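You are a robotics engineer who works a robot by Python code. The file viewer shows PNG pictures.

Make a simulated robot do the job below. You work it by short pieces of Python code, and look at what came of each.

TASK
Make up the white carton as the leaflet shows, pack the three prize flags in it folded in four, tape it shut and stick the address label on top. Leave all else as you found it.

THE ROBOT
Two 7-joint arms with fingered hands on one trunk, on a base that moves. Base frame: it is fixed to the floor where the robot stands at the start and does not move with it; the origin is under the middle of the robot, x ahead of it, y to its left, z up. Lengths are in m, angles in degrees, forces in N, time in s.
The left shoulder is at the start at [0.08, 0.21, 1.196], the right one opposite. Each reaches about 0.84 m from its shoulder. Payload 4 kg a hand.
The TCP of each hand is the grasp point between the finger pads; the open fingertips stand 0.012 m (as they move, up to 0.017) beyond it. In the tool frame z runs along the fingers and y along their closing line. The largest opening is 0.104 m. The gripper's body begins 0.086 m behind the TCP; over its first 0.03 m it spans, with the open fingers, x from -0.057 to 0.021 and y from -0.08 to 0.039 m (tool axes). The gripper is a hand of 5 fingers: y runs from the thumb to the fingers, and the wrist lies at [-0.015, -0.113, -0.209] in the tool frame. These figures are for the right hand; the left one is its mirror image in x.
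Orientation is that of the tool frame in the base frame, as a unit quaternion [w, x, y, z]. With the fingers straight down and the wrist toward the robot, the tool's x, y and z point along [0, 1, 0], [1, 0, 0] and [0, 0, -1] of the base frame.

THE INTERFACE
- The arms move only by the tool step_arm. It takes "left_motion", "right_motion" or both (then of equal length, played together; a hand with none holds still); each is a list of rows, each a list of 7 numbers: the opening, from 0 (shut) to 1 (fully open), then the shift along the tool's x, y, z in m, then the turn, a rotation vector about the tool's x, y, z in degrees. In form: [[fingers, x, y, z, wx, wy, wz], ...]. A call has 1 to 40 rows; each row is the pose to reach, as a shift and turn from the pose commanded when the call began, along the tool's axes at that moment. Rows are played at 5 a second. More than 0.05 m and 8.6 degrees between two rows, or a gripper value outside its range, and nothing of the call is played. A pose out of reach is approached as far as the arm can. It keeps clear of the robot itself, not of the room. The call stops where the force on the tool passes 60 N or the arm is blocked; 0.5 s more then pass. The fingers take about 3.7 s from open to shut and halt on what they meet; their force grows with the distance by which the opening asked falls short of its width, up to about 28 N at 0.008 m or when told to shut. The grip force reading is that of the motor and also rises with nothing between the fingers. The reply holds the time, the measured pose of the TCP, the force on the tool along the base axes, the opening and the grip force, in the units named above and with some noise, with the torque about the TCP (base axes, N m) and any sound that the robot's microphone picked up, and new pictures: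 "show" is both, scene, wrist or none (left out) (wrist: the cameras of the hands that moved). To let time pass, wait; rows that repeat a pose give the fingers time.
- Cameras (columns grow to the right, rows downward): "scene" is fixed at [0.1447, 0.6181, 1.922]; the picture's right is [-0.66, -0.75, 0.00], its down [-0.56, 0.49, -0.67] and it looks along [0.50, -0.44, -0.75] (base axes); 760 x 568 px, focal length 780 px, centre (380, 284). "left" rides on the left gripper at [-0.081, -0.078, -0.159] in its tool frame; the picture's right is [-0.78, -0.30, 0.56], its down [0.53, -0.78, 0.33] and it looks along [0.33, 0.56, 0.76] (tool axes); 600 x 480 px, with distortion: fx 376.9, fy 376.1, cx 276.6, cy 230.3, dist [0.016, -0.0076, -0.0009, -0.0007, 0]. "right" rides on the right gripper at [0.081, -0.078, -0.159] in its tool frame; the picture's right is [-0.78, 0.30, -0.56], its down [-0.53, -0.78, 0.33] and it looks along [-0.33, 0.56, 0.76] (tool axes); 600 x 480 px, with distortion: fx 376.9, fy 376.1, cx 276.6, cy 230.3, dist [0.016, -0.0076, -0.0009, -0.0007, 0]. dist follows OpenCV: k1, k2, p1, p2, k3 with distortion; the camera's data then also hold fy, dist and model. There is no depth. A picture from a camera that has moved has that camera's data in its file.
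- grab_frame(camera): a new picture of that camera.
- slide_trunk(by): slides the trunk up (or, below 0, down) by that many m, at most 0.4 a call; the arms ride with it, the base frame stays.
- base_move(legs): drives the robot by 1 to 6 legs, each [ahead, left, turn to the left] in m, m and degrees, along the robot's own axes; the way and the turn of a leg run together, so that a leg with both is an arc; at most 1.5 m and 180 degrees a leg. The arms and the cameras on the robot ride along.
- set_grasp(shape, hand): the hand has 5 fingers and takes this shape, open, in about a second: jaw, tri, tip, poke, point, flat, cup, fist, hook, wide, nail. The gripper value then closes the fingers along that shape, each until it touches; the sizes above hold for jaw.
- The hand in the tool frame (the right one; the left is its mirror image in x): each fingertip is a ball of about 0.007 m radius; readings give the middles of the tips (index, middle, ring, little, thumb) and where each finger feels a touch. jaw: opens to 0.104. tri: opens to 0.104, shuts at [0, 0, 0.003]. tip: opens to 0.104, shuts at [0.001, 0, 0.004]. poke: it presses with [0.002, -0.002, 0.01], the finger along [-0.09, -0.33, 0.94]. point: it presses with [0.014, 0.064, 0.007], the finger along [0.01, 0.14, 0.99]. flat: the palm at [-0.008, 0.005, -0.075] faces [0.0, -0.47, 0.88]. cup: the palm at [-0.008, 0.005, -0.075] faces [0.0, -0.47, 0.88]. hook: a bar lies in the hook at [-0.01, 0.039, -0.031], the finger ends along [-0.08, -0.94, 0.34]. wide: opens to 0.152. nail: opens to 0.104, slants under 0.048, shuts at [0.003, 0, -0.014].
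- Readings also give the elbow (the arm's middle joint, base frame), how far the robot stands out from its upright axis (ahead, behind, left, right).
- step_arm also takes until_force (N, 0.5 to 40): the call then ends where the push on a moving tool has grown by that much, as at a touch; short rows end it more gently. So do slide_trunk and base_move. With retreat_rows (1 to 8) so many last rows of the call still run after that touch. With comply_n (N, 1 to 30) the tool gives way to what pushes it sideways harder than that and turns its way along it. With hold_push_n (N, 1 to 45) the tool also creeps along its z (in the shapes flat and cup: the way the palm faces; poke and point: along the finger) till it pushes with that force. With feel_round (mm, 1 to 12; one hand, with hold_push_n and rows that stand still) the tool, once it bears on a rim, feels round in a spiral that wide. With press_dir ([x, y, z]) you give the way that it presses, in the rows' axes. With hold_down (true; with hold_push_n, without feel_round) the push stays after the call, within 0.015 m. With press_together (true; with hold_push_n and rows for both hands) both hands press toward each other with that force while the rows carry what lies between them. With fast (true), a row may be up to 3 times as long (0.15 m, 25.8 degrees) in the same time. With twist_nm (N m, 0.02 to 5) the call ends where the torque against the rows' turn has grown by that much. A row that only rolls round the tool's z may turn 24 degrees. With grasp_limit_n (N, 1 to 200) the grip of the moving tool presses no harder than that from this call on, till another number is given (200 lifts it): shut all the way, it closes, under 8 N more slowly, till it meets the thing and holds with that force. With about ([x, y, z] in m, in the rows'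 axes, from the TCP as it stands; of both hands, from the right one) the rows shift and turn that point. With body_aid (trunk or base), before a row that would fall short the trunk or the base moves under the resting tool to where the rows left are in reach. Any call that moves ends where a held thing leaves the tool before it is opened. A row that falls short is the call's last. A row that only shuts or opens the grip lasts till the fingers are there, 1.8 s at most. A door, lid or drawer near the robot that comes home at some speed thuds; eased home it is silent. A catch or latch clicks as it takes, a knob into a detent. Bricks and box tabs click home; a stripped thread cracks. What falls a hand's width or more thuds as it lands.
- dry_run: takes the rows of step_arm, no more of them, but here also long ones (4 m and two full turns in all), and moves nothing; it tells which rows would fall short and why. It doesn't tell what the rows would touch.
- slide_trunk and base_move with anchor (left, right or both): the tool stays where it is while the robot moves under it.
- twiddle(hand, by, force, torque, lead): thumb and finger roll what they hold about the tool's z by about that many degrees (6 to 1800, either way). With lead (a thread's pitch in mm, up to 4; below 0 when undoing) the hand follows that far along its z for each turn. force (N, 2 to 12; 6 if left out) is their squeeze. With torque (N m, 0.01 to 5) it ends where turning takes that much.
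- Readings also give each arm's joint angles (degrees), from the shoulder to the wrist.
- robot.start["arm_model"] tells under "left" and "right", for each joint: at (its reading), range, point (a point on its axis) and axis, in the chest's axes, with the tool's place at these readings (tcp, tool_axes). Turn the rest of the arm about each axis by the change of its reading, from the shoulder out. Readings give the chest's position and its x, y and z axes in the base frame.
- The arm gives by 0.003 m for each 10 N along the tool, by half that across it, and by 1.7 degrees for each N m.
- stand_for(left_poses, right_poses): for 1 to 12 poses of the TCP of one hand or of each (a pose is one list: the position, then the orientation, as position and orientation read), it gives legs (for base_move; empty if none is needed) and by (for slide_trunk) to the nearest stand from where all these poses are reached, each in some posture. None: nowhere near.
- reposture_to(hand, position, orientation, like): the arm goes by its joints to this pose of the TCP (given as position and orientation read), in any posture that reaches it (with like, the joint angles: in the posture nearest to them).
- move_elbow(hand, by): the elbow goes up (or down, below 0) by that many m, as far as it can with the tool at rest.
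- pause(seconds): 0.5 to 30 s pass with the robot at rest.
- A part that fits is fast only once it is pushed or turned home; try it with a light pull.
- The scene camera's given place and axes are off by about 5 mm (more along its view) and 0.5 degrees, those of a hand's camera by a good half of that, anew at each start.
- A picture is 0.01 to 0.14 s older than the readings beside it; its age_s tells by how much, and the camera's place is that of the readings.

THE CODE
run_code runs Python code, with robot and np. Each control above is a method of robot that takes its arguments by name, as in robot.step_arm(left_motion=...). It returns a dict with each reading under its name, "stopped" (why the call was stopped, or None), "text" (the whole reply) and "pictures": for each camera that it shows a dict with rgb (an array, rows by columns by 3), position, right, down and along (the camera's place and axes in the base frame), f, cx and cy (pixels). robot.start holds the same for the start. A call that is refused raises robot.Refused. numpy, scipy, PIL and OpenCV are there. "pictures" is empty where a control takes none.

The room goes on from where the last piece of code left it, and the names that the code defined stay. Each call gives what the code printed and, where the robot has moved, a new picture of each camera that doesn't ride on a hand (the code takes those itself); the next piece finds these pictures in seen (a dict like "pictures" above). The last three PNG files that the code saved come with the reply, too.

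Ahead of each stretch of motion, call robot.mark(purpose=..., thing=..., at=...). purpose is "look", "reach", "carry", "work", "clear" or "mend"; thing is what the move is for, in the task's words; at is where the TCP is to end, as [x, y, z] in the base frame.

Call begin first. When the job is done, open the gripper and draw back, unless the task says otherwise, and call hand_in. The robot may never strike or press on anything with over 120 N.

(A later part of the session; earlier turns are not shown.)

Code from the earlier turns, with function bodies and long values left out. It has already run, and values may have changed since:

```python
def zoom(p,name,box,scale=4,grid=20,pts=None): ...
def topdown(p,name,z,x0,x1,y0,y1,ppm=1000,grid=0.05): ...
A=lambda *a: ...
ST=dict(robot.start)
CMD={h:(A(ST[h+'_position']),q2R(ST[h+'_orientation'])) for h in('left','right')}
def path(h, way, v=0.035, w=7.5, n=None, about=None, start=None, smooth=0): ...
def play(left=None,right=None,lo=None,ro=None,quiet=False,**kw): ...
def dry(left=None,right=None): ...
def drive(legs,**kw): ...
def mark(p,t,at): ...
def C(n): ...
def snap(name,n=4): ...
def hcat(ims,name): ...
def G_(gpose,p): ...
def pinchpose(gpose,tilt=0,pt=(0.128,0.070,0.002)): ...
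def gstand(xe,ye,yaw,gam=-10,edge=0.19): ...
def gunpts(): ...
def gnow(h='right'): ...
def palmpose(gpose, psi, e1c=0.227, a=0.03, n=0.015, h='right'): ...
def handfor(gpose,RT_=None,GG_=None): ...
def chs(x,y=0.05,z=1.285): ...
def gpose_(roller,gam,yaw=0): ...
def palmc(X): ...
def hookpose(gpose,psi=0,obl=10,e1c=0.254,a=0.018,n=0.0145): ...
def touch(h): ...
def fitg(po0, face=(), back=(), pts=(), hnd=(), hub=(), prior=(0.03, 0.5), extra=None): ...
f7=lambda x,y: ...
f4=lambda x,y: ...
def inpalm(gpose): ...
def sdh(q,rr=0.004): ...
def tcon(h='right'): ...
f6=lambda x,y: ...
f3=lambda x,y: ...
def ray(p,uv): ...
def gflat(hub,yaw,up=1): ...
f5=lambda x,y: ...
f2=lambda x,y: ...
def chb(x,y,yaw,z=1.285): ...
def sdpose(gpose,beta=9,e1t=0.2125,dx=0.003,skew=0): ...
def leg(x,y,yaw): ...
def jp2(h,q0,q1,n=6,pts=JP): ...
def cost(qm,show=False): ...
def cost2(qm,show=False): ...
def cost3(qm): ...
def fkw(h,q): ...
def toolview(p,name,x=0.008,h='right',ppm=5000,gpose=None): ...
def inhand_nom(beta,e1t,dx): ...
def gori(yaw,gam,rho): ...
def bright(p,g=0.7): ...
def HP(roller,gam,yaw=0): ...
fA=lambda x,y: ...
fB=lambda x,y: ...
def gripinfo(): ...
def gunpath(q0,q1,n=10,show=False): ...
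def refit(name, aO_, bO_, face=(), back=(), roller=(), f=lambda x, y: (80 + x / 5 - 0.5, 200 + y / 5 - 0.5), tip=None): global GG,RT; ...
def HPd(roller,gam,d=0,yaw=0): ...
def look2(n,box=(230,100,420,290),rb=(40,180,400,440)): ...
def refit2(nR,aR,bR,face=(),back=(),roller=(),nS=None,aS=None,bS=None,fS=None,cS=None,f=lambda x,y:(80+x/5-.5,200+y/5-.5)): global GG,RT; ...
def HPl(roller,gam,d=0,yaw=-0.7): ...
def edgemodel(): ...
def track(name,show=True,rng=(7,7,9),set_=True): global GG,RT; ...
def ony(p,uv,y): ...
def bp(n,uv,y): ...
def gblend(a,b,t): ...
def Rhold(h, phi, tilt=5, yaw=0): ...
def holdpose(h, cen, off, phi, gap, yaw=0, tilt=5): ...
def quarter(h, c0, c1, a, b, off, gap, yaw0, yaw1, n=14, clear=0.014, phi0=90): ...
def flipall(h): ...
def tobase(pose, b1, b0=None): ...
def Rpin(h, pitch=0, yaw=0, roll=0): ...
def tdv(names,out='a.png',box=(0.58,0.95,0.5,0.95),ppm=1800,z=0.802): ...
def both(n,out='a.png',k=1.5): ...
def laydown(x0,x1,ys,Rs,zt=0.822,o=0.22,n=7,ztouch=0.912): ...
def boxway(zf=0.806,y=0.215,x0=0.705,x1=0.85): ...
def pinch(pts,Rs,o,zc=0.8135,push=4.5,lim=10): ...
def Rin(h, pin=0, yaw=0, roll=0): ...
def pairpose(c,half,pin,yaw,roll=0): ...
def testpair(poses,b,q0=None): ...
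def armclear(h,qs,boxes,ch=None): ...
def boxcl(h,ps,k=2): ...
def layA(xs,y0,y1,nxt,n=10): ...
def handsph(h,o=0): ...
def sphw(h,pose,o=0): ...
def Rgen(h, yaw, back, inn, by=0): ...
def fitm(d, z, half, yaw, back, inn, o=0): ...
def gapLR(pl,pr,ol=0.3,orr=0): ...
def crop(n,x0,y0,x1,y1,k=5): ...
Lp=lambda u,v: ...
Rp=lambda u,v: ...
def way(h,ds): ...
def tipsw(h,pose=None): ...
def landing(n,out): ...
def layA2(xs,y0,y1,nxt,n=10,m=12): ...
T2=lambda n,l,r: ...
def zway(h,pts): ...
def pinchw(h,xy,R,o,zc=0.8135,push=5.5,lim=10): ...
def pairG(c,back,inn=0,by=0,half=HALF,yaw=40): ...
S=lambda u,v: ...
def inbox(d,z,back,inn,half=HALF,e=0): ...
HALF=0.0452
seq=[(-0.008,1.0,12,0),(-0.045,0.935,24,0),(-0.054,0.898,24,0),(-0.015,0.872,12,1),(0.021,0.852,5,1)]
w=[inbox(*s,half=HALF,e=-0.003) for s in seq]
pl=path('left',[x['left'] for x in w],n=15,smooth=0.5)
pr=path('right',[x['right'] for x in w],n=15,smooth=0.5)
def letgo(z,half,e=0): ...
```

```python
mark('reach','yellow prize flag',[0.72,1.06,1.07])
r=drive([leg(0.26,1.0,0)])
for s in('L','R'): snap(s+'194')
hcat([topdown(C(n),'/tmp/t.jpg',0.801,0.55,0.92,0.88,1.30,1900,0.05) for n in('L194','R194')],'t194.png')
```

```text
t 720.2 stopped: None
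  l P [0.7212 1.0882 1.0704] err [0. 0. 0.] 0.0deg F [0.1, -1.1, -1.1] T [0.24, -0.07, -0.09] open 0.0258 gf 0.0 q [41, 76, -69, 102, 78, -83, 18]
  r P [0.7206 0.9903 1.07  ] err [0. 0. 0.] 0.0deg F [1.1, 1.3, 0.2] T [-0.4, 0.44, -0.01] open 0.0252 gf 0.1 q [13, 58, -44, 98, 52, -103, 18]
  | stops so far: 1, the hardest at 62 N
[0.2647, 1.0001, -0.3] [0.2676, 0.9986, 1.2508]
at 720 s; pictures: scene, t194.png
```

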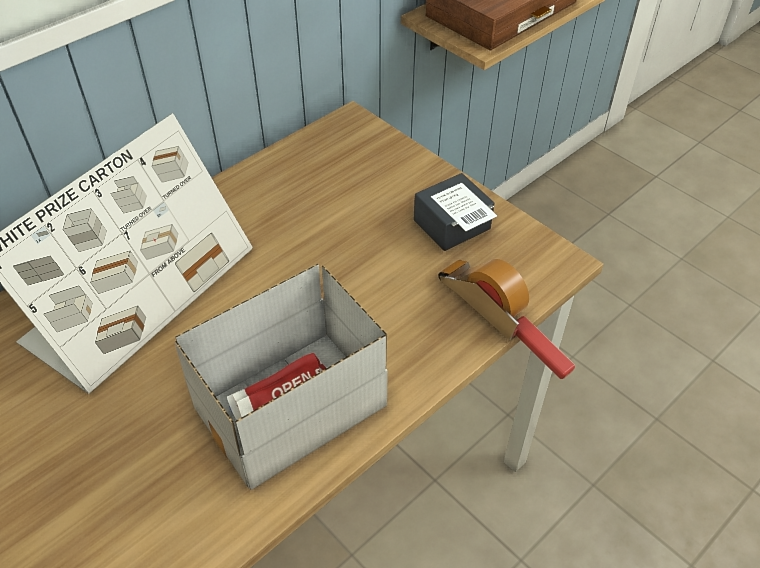

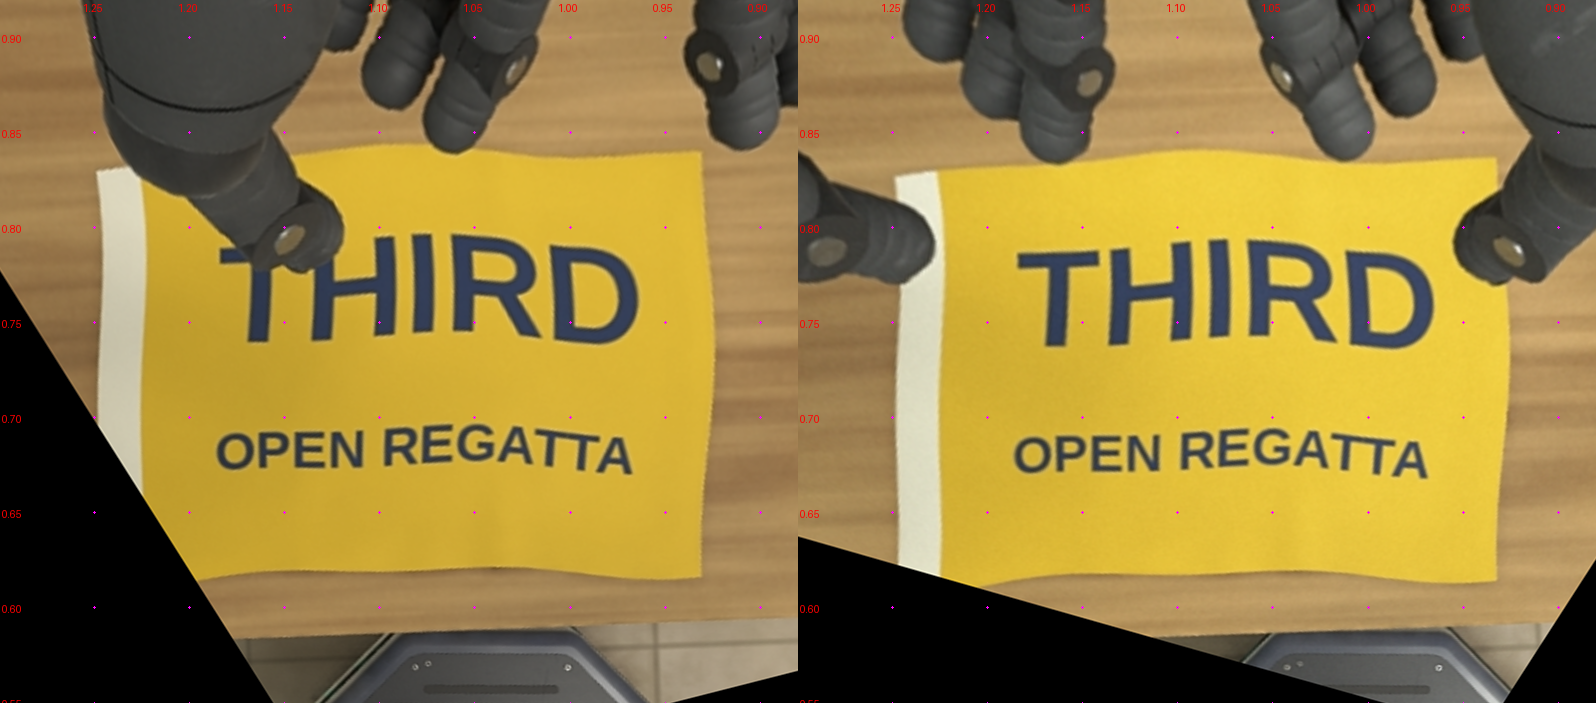

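```python
mark('reach','yellow prize flag',[0.73,1.096,0.8135])
RL=Rin('left');RR=Rin('right');PA={'left':(0.821,1.096),'right':(0.638,1.096)}
pl=path('left',[(A(0.79,1.13,0.98),Rgen('left',70,4,0)),(A(*PA['left'],0.875),RL),(A(*PA['left'],0.836),RL)],smooth=0.5)
pr=path('right',[(A(0.66,1.02,0.98),Rgen('right',70,4,0)),(A(0.638,1.09,0.875),RR),(A(*PA['right'],0.836),RR)],n=len(pl),smooth=0.5)
print(len(pl),[gapLR(a,b,0.3,0.3) for a,b in zip(pl,pr)]);dry(pl,pr)
r=play(pl,pr,lo=0.3,ro=0.3)
for s in('L','R'): snap(s+'195')
landing(195,'a195.png')
```

```text
9 [np.float64(0.024), np.float64(0.041), np.float64(0.051), np.float64(0.066), np.float64(0.071), np.float64(0.074), np.float64(0.085), np.float64(0.083), np.float64(0.081)]
every row is in reach
left fingertips at the last pose, as now bent (base frame): [[0.815, 1.078, 0.833], [0.832, 1.077, 0.833], [0.849, 1.076, 0.837], [0.864, 1.074, 0.849], [0.821, 1.118, 0.833]]
right fingertips at the last pose, as now bent (base frame): [[0.632, 1.117, 0.832], [0.649, 1.117, 0.832], [0.666, 1.117, 0.836], [0.68, 1.119, 0.848], [0.638, 1.076, 0.833]]
t 722.6 stopped: None
  l P [0.8207 1.097  0.8358] err [-0.3  1.  -0.2] 0.3deg F [1.4, -2.5, 0.8] T [0.38, 0.11, -0.07] open 0.0313 gf 0.1 q [26, 57, -72, 49, 91, -69, -78]
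  r P [0.6381 1.0966 0.8354] err [ 0.1  0.6 -0.6] 0.3deg F [0.6, 0.0, 1.6] T [-0.27, 0.12, 0.12] open 0.0304 gf 0.0 q [12, 30, -65, 84, 50, -67, -39]
  | left joints allow a turn about the tool's z of: [40.0, -210.0]
  | right joints allow a turn about the tool's z of: [140.0, -120.0]
  | stops so far: 1, the hardest at 62 N
at 723 s; pictures: scene, a195.png
```

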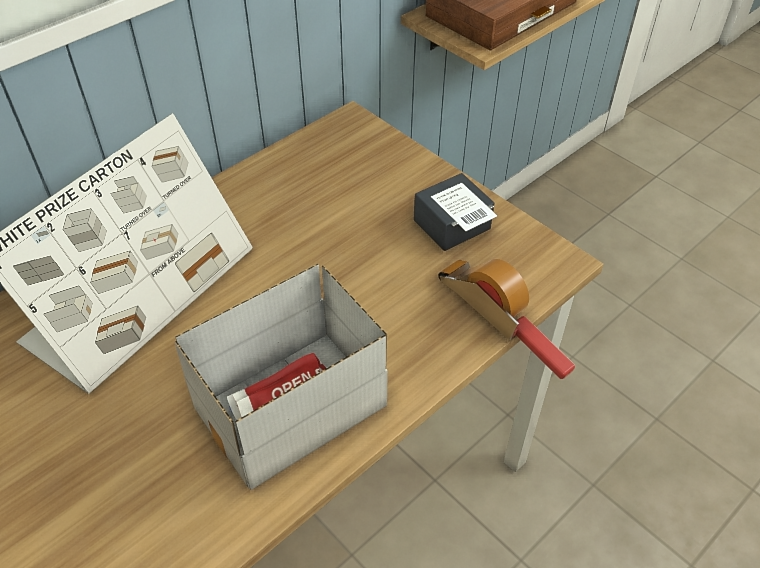

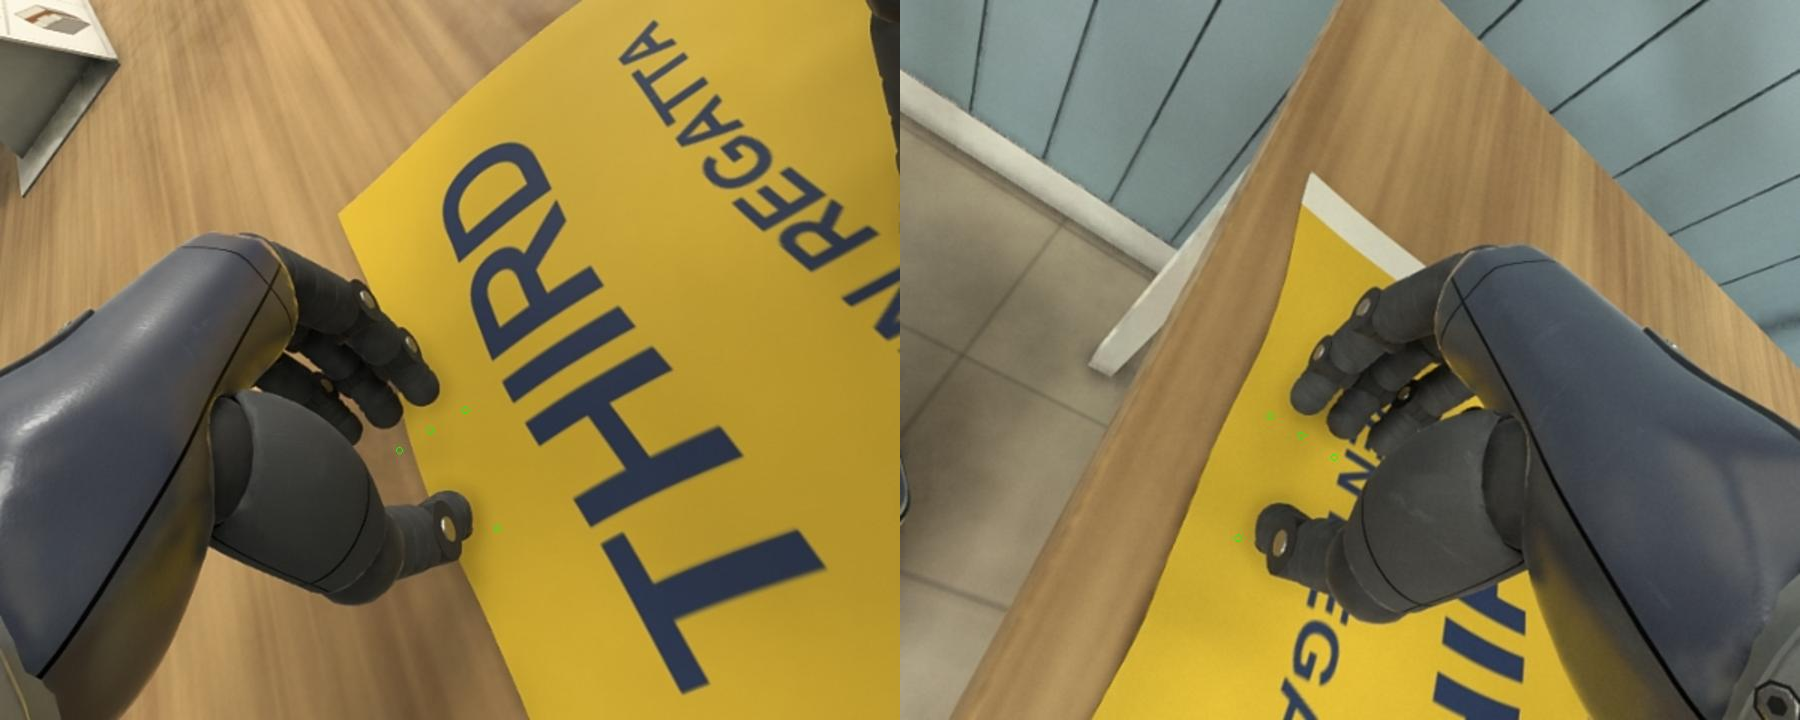

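```python
r=pinch(PA,{'left':RL,'right':RR},0.3)
for s in('L','R'): snap(s+'196')
both(196,'a196.png')
```

```text
t 726.2 stopped: None
  l P [0.8213 1.0969 0.8139] err [0.3 0.9 0.4] 0.3deg F [1.6, -1.1, 4.2] T [0.34, 0.19, -0.27] open 0.0 gf 9.9 q [24, 55, -72, 45, 91, -68, -81]
  r P [0.6386 1.0966 0.8135] err [0.6 0.6 0. ] 0.4deg F [0.2, -0.7, 4.5] T [-0.35, -0.01, -0.01] open 0.0 gf 10.2 q [12, 29, -65, 81, 50, -64, -42]
  | left_mean force: [1.74, -2.26, 4.47]
  | right_mean force: [0.13, 0.09, 4.41]
  | left joints allow a turn about the tool's z of: [30.0, -200.0]
  | right joints allow a turn about the tool's z of: [190.0, -120.0]
  | stops so far: 1, the hardest at 62 N
left [[-0.0067, 0.0043, 0.0048], [0.0112, 0.0038, 0.0053], [0.0278, -0.0003, 0.0004], [0.0424, 0.0023, -0.0118], [-0.0004, -0.0081, 0.0042]]
right [[0.0058, 0.0084, 0.0057], [-0.0114, 0.0035, 0.0052], [-0.0278, -0.0001, 0.0008], [-0.0443, 0.0016, -0.0132], [-0.0003, -0.008, 0.0033]]
at 726 s; pictures: scene, a196.png
```

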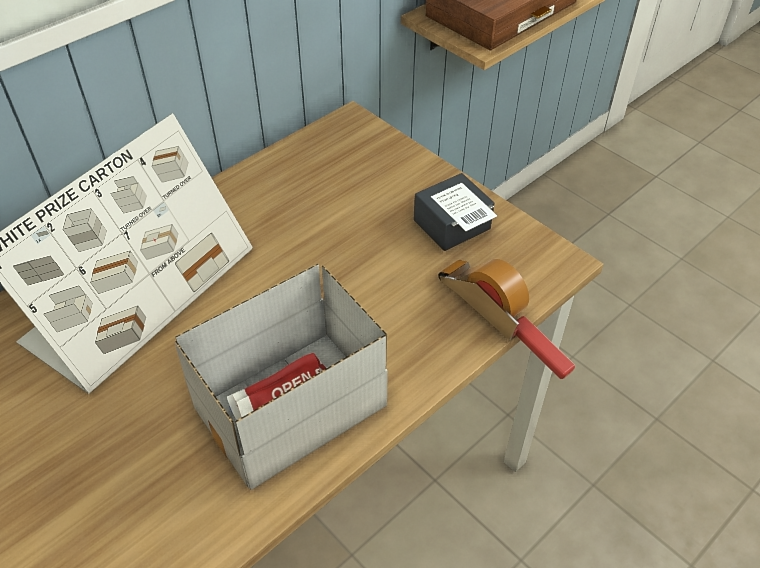

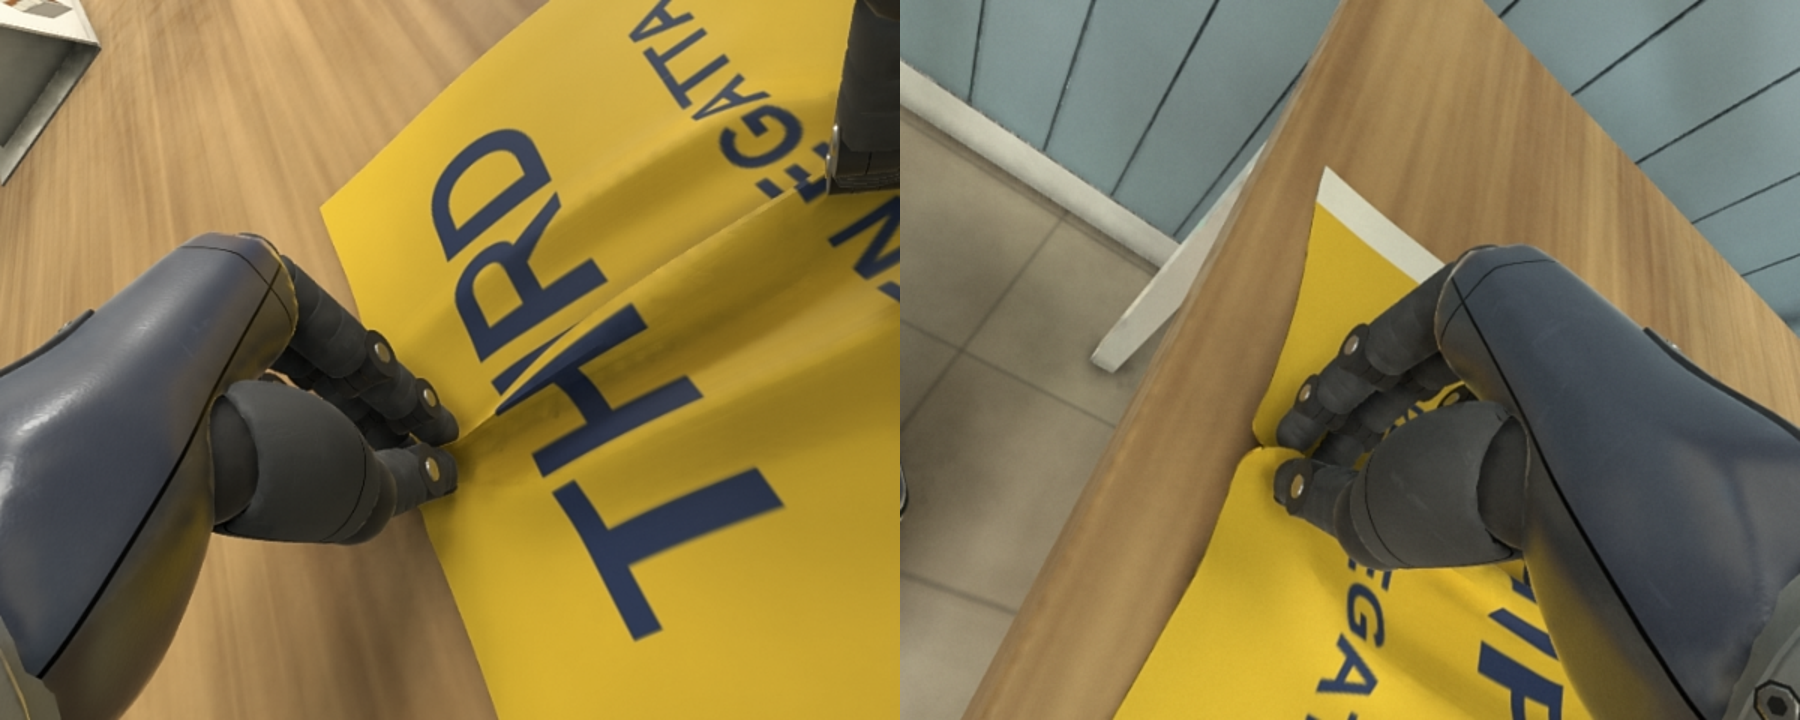

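```python
mark('work','yellow prize flag',[0.732,1.12,0.995])
pl=path('left',[(A(0.821,1.098,0.87),RL),(A(0.823,1.12,0.995),RL)],n=7,smooth=0.5)
pr=path('right',[(A(0.639,1.098,0.87),RR),(A(0.6415,1.12,0.995),RR)],n=7,smooth=0.5)
dry(pl,pr)
r=play(pl,pr,lo=0,ro=0)
for s in('L','R'): snap(s+'197',2)
both(197,'a197.png')
```

```text
every row is in reach
left fingertips at the last pose, as now bent (base frame): [[0.817, 1.116, 0.988], [0.835, 1.116, 0.988], [0.852, 1.12, 0.993], [0.867, 1.118, 1.005], [0.824, 1.128, 0.989]]
right fingertips at the last pose, as now bent (base frame): [[0.636, 1.128, 0.989], [0.653, 1.124, 0.989], [0.67, 1.12, 0.993], [0.685, 1.122, 1.007], [0.642, 1.112, 0.991]]
t 728.2 stopped: None
  l P [0.8237 1.1206 0.9927] err [ 0.7  0.6 -2.3] 0.4deg F [0.9, -1.8, -0.5] T [0.34, 0.08, -0.24] open 0.0 gf 10.0 q [31, 70, -66, 62, 95, -83, -64]
  r P [0.6423 1.1201 0.9946] err [ 0.8  0.1 -0.4] 0.3deg F [0.2, 0.1, -0.8] T [-0.15, -0.06, -0.13] open 0.0 gf 9.7 q [1, 50, -55, 93, 59, -83, -20]
  | left joints allow a turn about the tool's z of: [60.0, -230.0]
  | right joints allow a turn about the tool's z of: [90.0, -150.0]
  | stops so far: 1, the hardest at 62 N
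at 728 s; pictures: scene, a197.png
```

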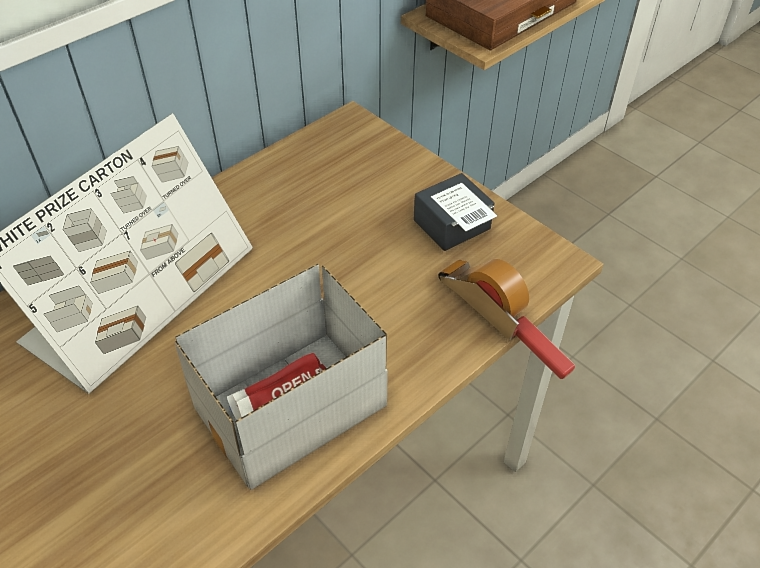

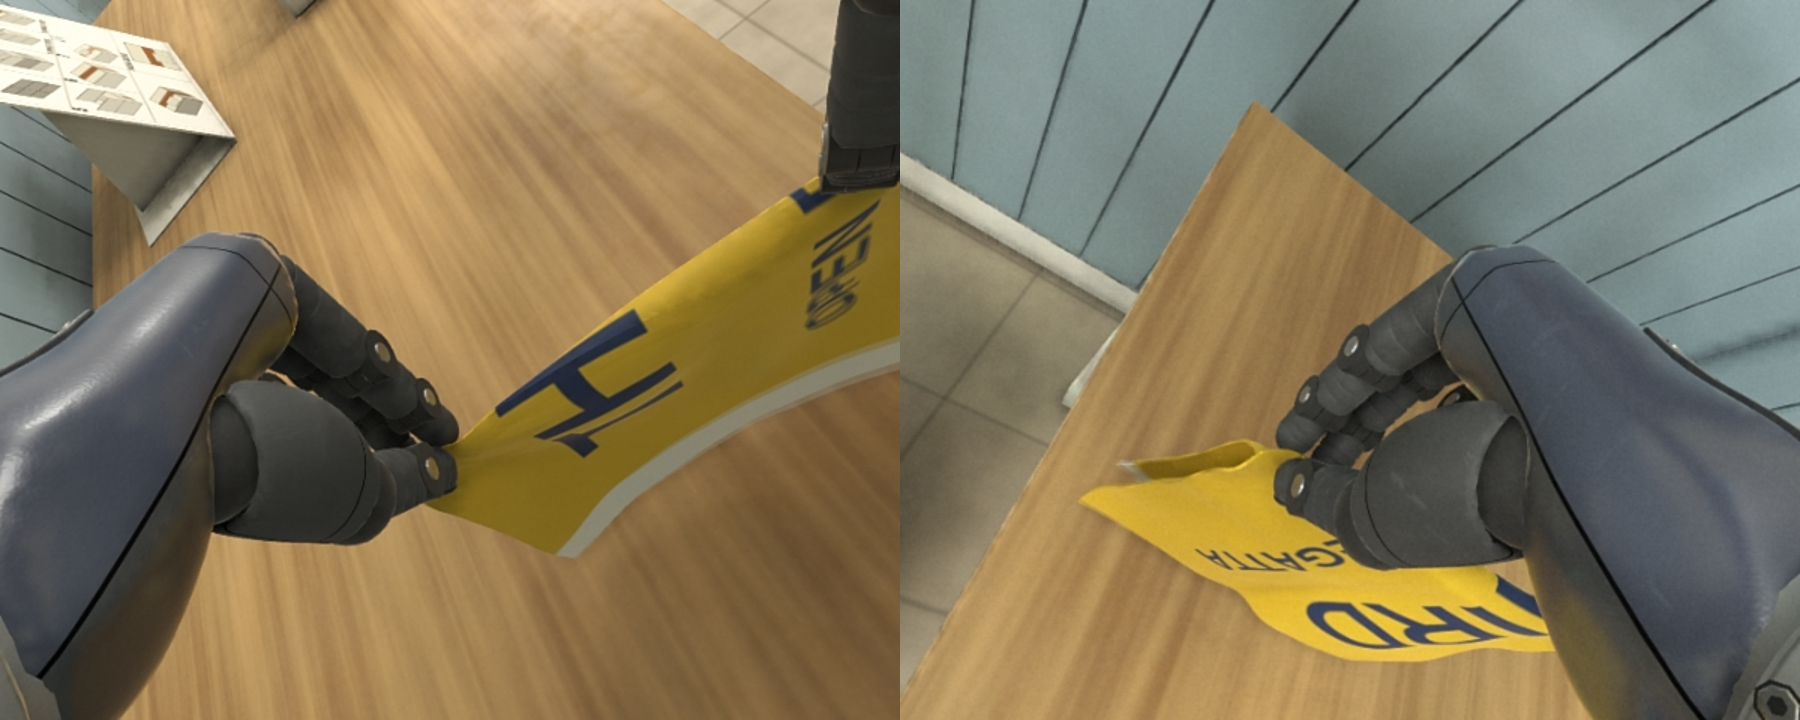

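```python
mark('work','yellow prize flag',[0.732,0.972,0.822])
nxt={'left':[(A(0.78,1.07,0.90),Rgen('left',55,0,0)),(A(0.73,1.12,0.91),Rgen('left',18,0,0))],'right':[(A(0.67,0.93,0.90),Rgen('right',70,0,0)),(A(0.72,0.91,0.92),Rgen('right',42,0,0))]}
ps,oo=layA2({'left':0.823,'right':0.6415},1.12,0.972,nxt)
dry(ps['left'],ps['right'])
r=play(ps['left'],ps['right'],lo=oo,ro=oo)
for s in('L','R'): snap(s+'198')
hcat([topdown(C(n),'/tmp/t.jpg',0.803,0.57,0.89,0.88,1.20,2400,0.05) for n in('L198','R198')],'t198.png')
```

```text
every row is in reach
left fingertips at the last pose, as now bent (base frame): [[0.732, 1.112, 0.903], [0.737, 1.129, 0.904], [0.739, 1.147, 0.908], [0.746, 1.16, 0.92], [0.723, 1.122, 0.904]]
right fingertips at the last pose, as now bent (base frame): [[0.721, 0.919, 0.915], [0.731, 0.905, 0.914], [0.739, 0.889, 0.918], [0.75, 0.879, 0.932], [0.714, 0.905, 0.916]]
t 734.1 stopped: None
  l P [0.7306 1.1201 0.908 ] err [ 0.6  0.1 -2. ] 0.4deg F [0.0, -2.7, 0.6] T [0.47, -0.04, 0.17] open 0.0232 gf 0.0 q [56, 41, -89, 109, 26, -72, 29]
  r P [0.7206 0.9098 0.9185] err [ 0.6 -0.2 -1.5] 0.5deg F [-1.3, 0.3, -0.8] T [-0.32, -0.09, -0.17] open 0.0232 gf 0.0 q [40, 24, -57, 106, 33, -82, -14]
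  | left joints allow a turn about the tool's z of: [200.0, -70.0]
  | right joints allow a turn about the tool's z of: [90.0, -180.0]
  | stops so far: 1, the hardest at 62 N
at 734 s; pictures: scene, t198.png
```

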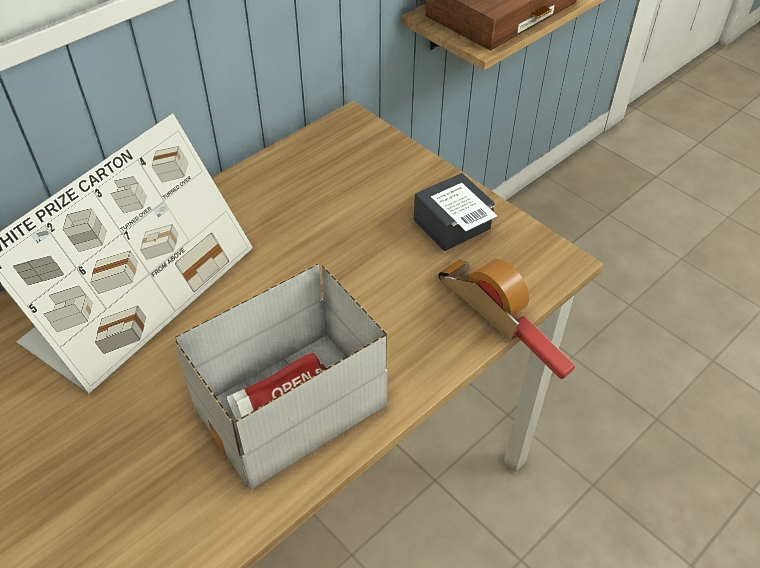

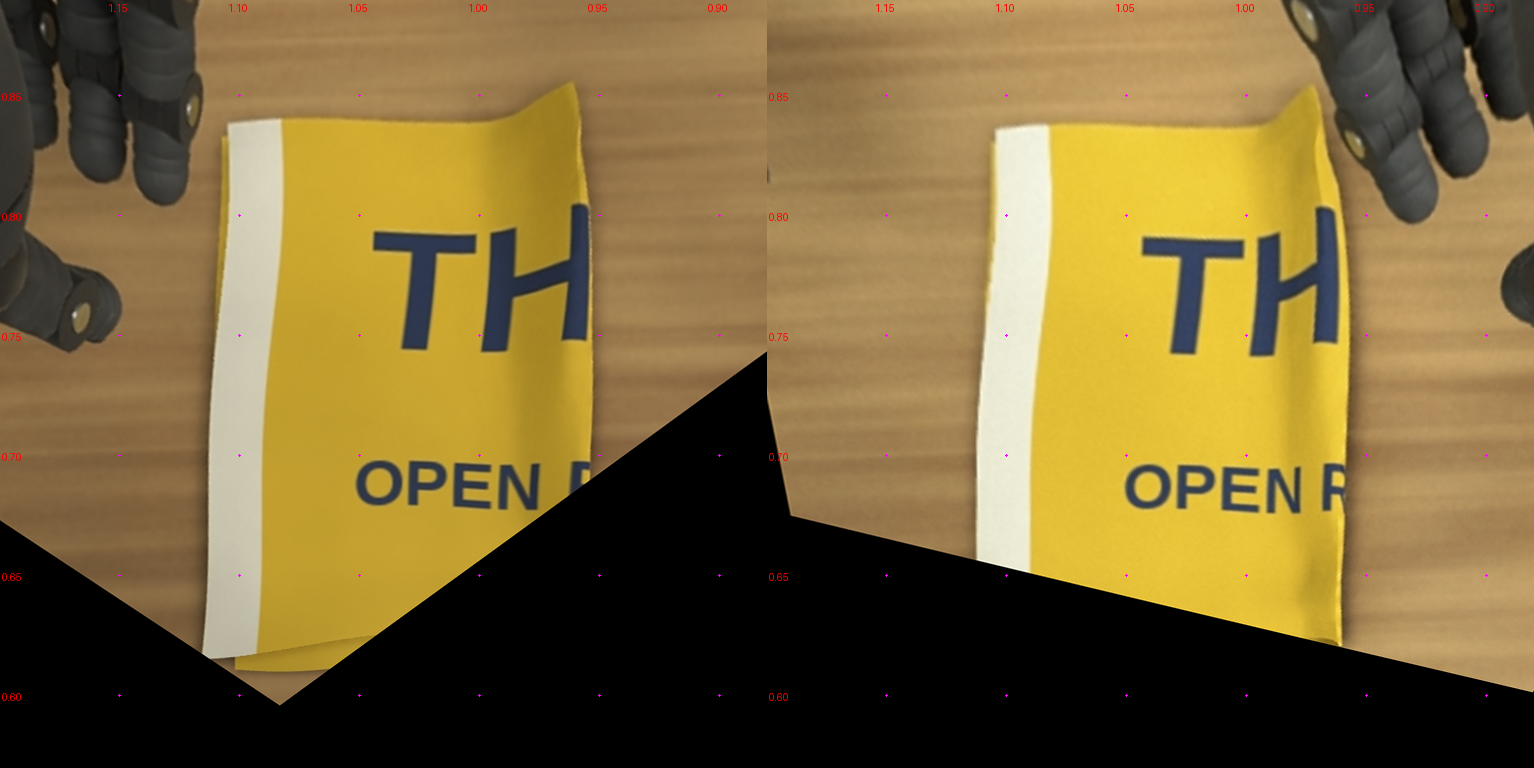

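```python
mark('reach','yellow prize flag',[0.724,1.075,0.8135])
RL=Rgen('left',10,0,0)
pl=path('left',[(A(0.725,1.08,0.87),RL),(A(0.724,1.075,0.84),RL)],n=4,smooth=0.4)
dry(pl)
r=play(pl,lo=[0.4,0.5,0.6,0.6],quiet=True)
r=pinchw('left',(0.724,1.075),RL,0.6)
for s in('L','R'): snap(s+'199')
hcat([topdown(C(n),'/tmp/t.jpg',0.806,0.57,0.89,0.88,1.20,2400,0.05) for n in('L199','R199')],'t199.png')
```

```text
every row is in reach
left fingertips at the last pose, as now bent (base frame): [[0.741, 1.066, 0.834], [0.744, 1.082, 0.834], [0.747, 1.099, 0.838], [0.752, 1.113, 0.85], [0.704, 1.078, 0.835]]
t 740.7 stopped: None
  l P [0.724  1.0746 0.8141] err [ 0.  -0.4  0.6] 0.3deg F [0.6, -2.1, 5.5] T [0.33, 0.25, 0.33] open 0.0 gf 10.0 q [52, 29, -97, 97, 5, -64, 42]
  | left_mean force: [1.54, -1.43, 5.69]
  | right_mean force: [-0.71, 0.74, -0.7]
  | left joints allow a turn about the tool's z of: [200.0, -90.0]
  | stops so far: 1, the hardest at 62 N
left [[-0.0066, 0.0032, 0.0035], [0.0109, 0.0032, 0.0042], [0.0279, 0.0008, 0.0011], [0.0431, 0.0423, -0.012], [-0.0002, -0.0128, 0.0031]]
at 741 s; pictures: scene, t199.png
```

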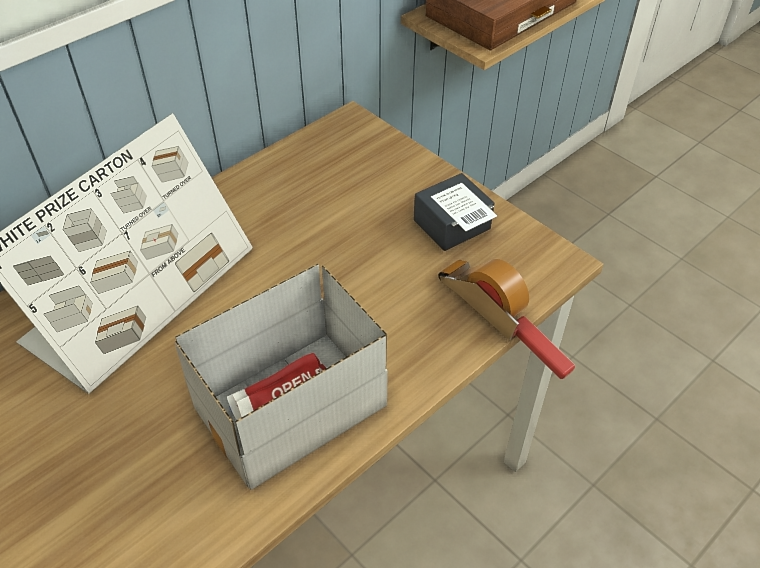

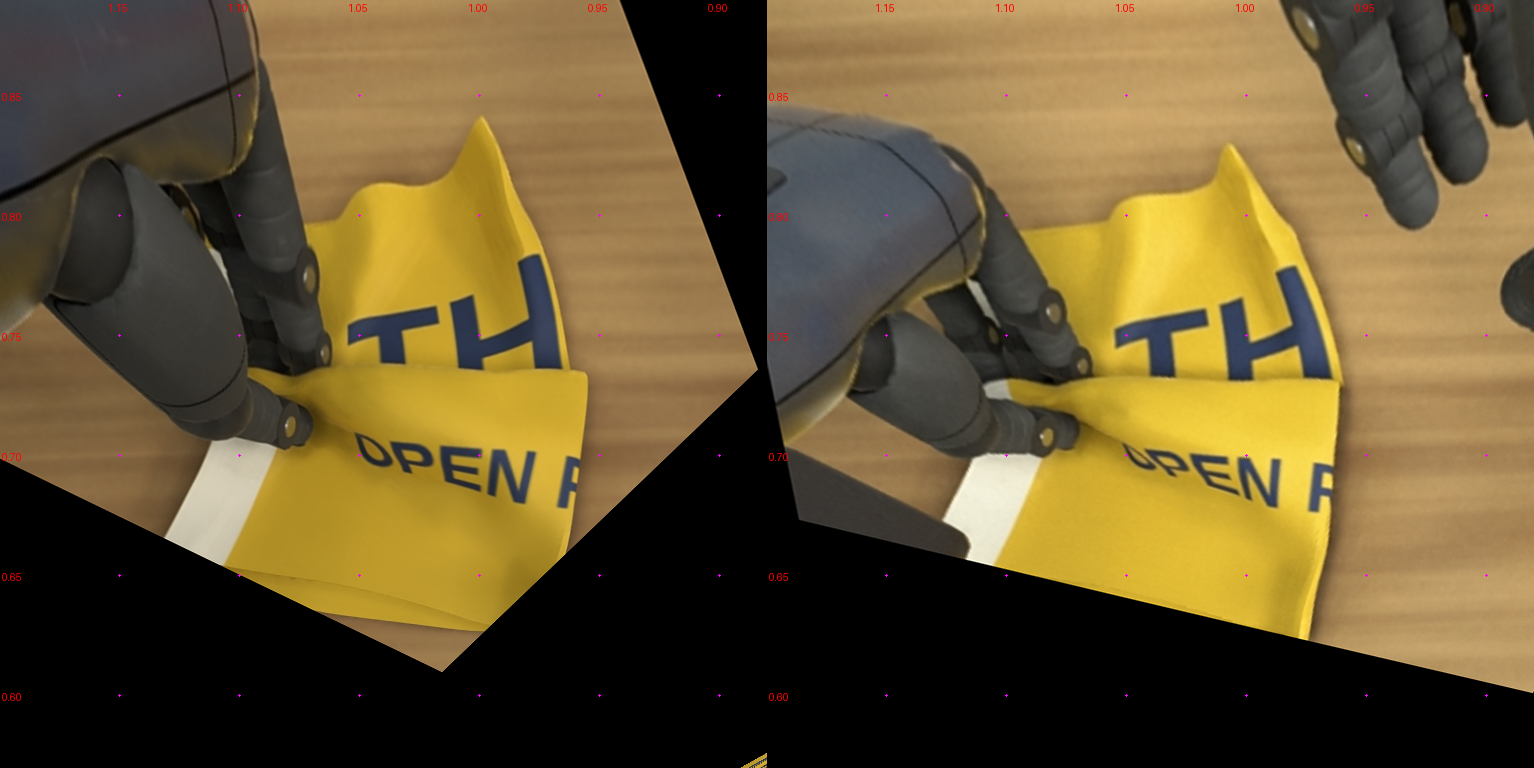

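```python
mark('reach','yellow prize flag',[0.718,0.981,0.8135])
RR=Rgen('right',27,0,0);RL2=Rgen('left',44,0,0)
pl=path('left',[(A(0.724,1.076,0.82),RL2)],n=6)
pr=path('right',[(A(0.718,0.95,0.885),Rgen('right',33,0,0)),(A(0.718,0.980,0.845),RR)],n=6,smooth=0.4)
print([gapLR(a,b,0,0.38) for a,b in zip(pl,pr)],gapLR(pl[-1],(A(0.718,0.98,0.8135),RR),0,0.38));dry(pl,pr)
r=play(pl,pr,lo=0,ro=0.38)
for s in('L','R'): snap(s+'200')
landing(200,'a200.png');print(ST['left_fingertips'])
```

```text
[np.float64(0.082), np.float64(0.067), np.float64(0.052), np.float64(0.039), np.float64(0.028), np.float64(0.019)] 0.014
every row is in reach
left fingertips at the last pose, as now bent (base frame): [[0.723, 1.07, 0.814], [0.734, 1.081, 0.814], [0.743, 1.096, 0.817], [0.784, 1.077, 0.83], [0.714, 1.085, 0.815]]
right fingertips at the last pose, as now bent (base frame): [[0.731, 0.994, 0.84], [0.739, 0.978, 0.84], [0.747, 0.965, 0.844], [0.756, 0.952, 0.856], [0.7, 0.971, 0.841]]
t 743.1 stopped: None
  l P [0.7232 1.0759 0.8176] err [-0.8 -0.1 -2.4] 0.2deg F [1.3, -1.2, 1.4] T [0.41, 0.2, 0.02] open 0.0 gf 10.1 q [53, 48, -104, 94, 42, -45, 8]
  r P [0.718  0.9798 0.8437] err [ 0.  -0.2 -1.3] 0.3deg F [-2.2, -1.4, 1.5] T [-0.04, -0.19, 0.05] open 0.0389 gf 0.1 q [27, 15, -61, 97, 7, -68, 10]
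  | left joints allow a turn about the tool's z of: [170.0, -90.0]
  | right joints allow a turn about the tool's z of: [90.0, -190.0]
  | stops so far: 1, the hardest at 62 N
[[-0.0054, 0.0042, 0.0042], [0.0102, 0.0037, 0.0041], [0.0279, 0.0008, 0.0011], [0.0431, 0.0423, -0.012], [-0.0003, -0.012, 0.003]]
at 743 s; pictures: scene, a200.png
```

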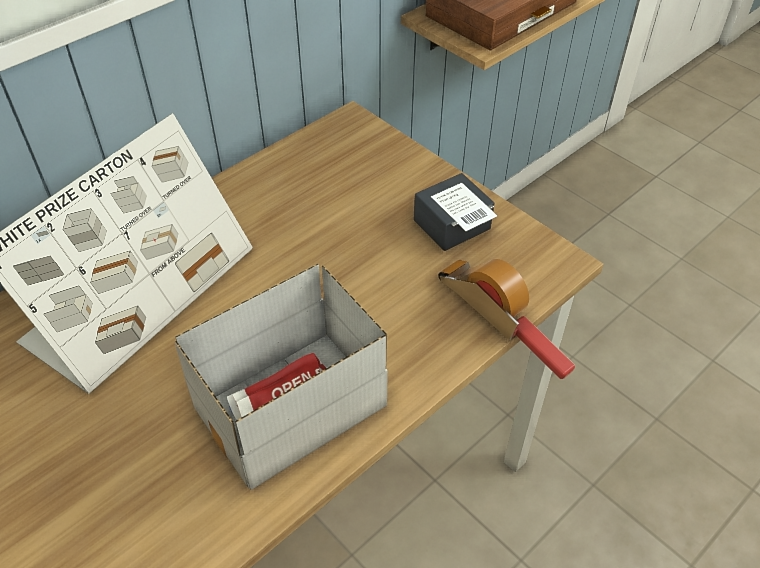

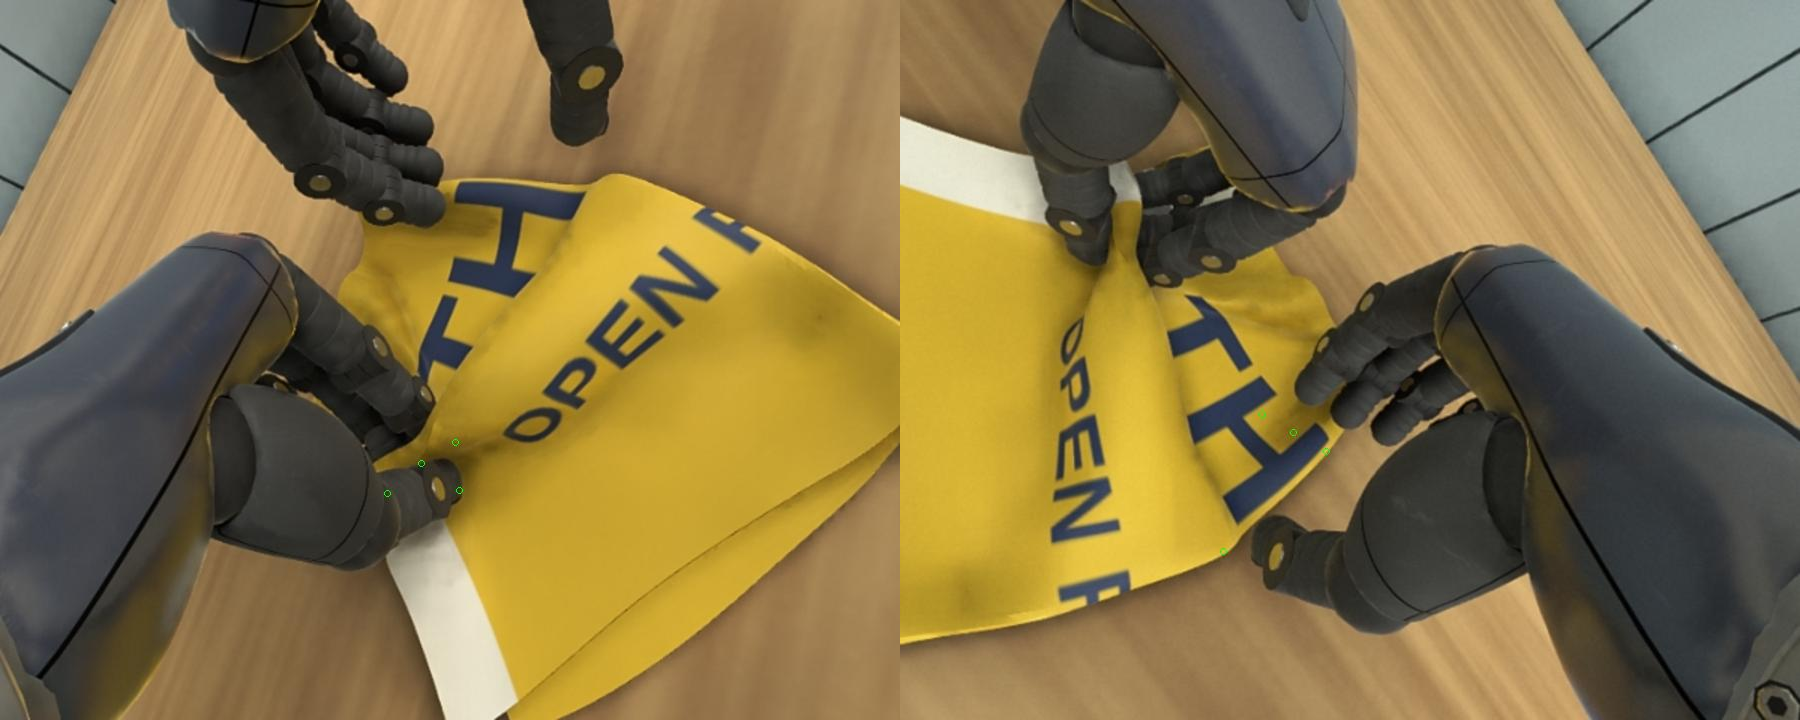

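```python
print(T2(200,(612,175),(1222,556)),T2(200,(585,192),(1238,522)),T2(200,(708,207),(1130,570)),T2(200,(457,183),(1326,437)))
hcat([topdown(C(n),'/tmp/t.jpg',0.812,0.60,0.84,0.92,1.16,3000,0.02) for n in('L200','R200')],'t200.png')
for y in (0.982,0.986,0.99):
    print(y,[gapLR(CMD['left'],(A(0.700,y,0.8135),Rgen('right',yw,0,0)),0,0.38) for yw in (20,27,35)])
```

```text
(array([0.6888, 0.9697, 0.815 ]), [0.002, 0.002]) (array([0.7012, 0.9726, 0.8088]), [0.0004, 0.0004]) (array([0.6569, 0.9879, 0.8277]), [0.0015, 0.0015]) (array([0.7459, 0.9771, 0.8216]), [0.0012, 0.0012])
0.982 [np.float64(0.001), np.float64(0.015), np.float64(0.018)]
0.986 [np.float64(-0.003), np.float64(0.011), np.float64(0.014)]
0.99 [np.float64(-0.007), np.float64(0.007), np.float64(0.01)]
at 743 s; pictures: t200.png
```

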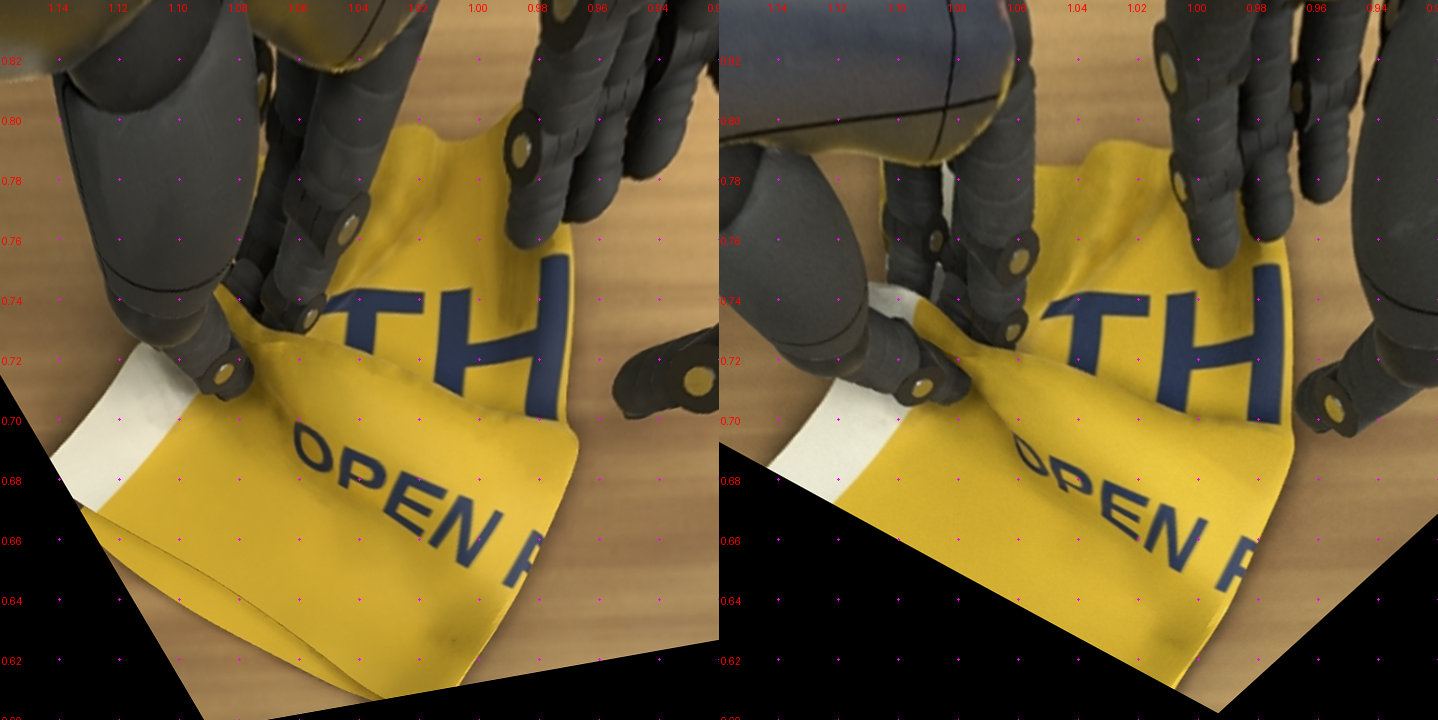

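```python
tg=(A(0.681,0.995,0.8135),RR);print(gapLR(CMD['left'],tg,0,0.35),gapLR(CMD['left'],(tg[0]+A(0,0,0.03),RR),0,0.35))
if min(gapLR(CMD['left'],tg,0,0.35),gapLR(CMD['left'],(tg[0]+A(0,0,0.03),RR),0,0.35))>0.004:
    mark('reach','yellow prize flag',list(tg[0]))
    r=play(None,path('right',[(A(0.682,0.994,0.842),RR)],n=2),ro=0.35,quiet=True)
    r=pinchw('right',(0.681,0.995),RR,0.35,push=5)
    for s in('L','R'): snap(s+'201')
    both(201,'a201.png')
```

```text
0.013 0.017
t 747.5 stopped: None
  r P [0.6809 0.9959 0.8149] err [-0.1  0.9  1.4] 0.2deg F [2.3, 2.5, 5.8] T [-0.12, 0.19, 0.13] open 0.0 gf 9.7 q [29, 3, -62, 98, 0, -63, 7]
  | left_mean force: [0.4, -2.05, 1.33]
  | right_mean force: [0.74, 1.08, 5.12]
  | right joints allow a turn about the tool's z of: [90.0, -200.0]
  | stops so far: 1, the hardest at 62 N
right [[0.0062, 0.0051, 0.0051], [-0.0117, 0.003, 0.0056], [-0.028, 0.0, 0.0], [-0.0434, 0.0018, -0.0123], [0.0001, -0.0098, 0.0038]]
at 748 s; pictures: scene, a201.png
```

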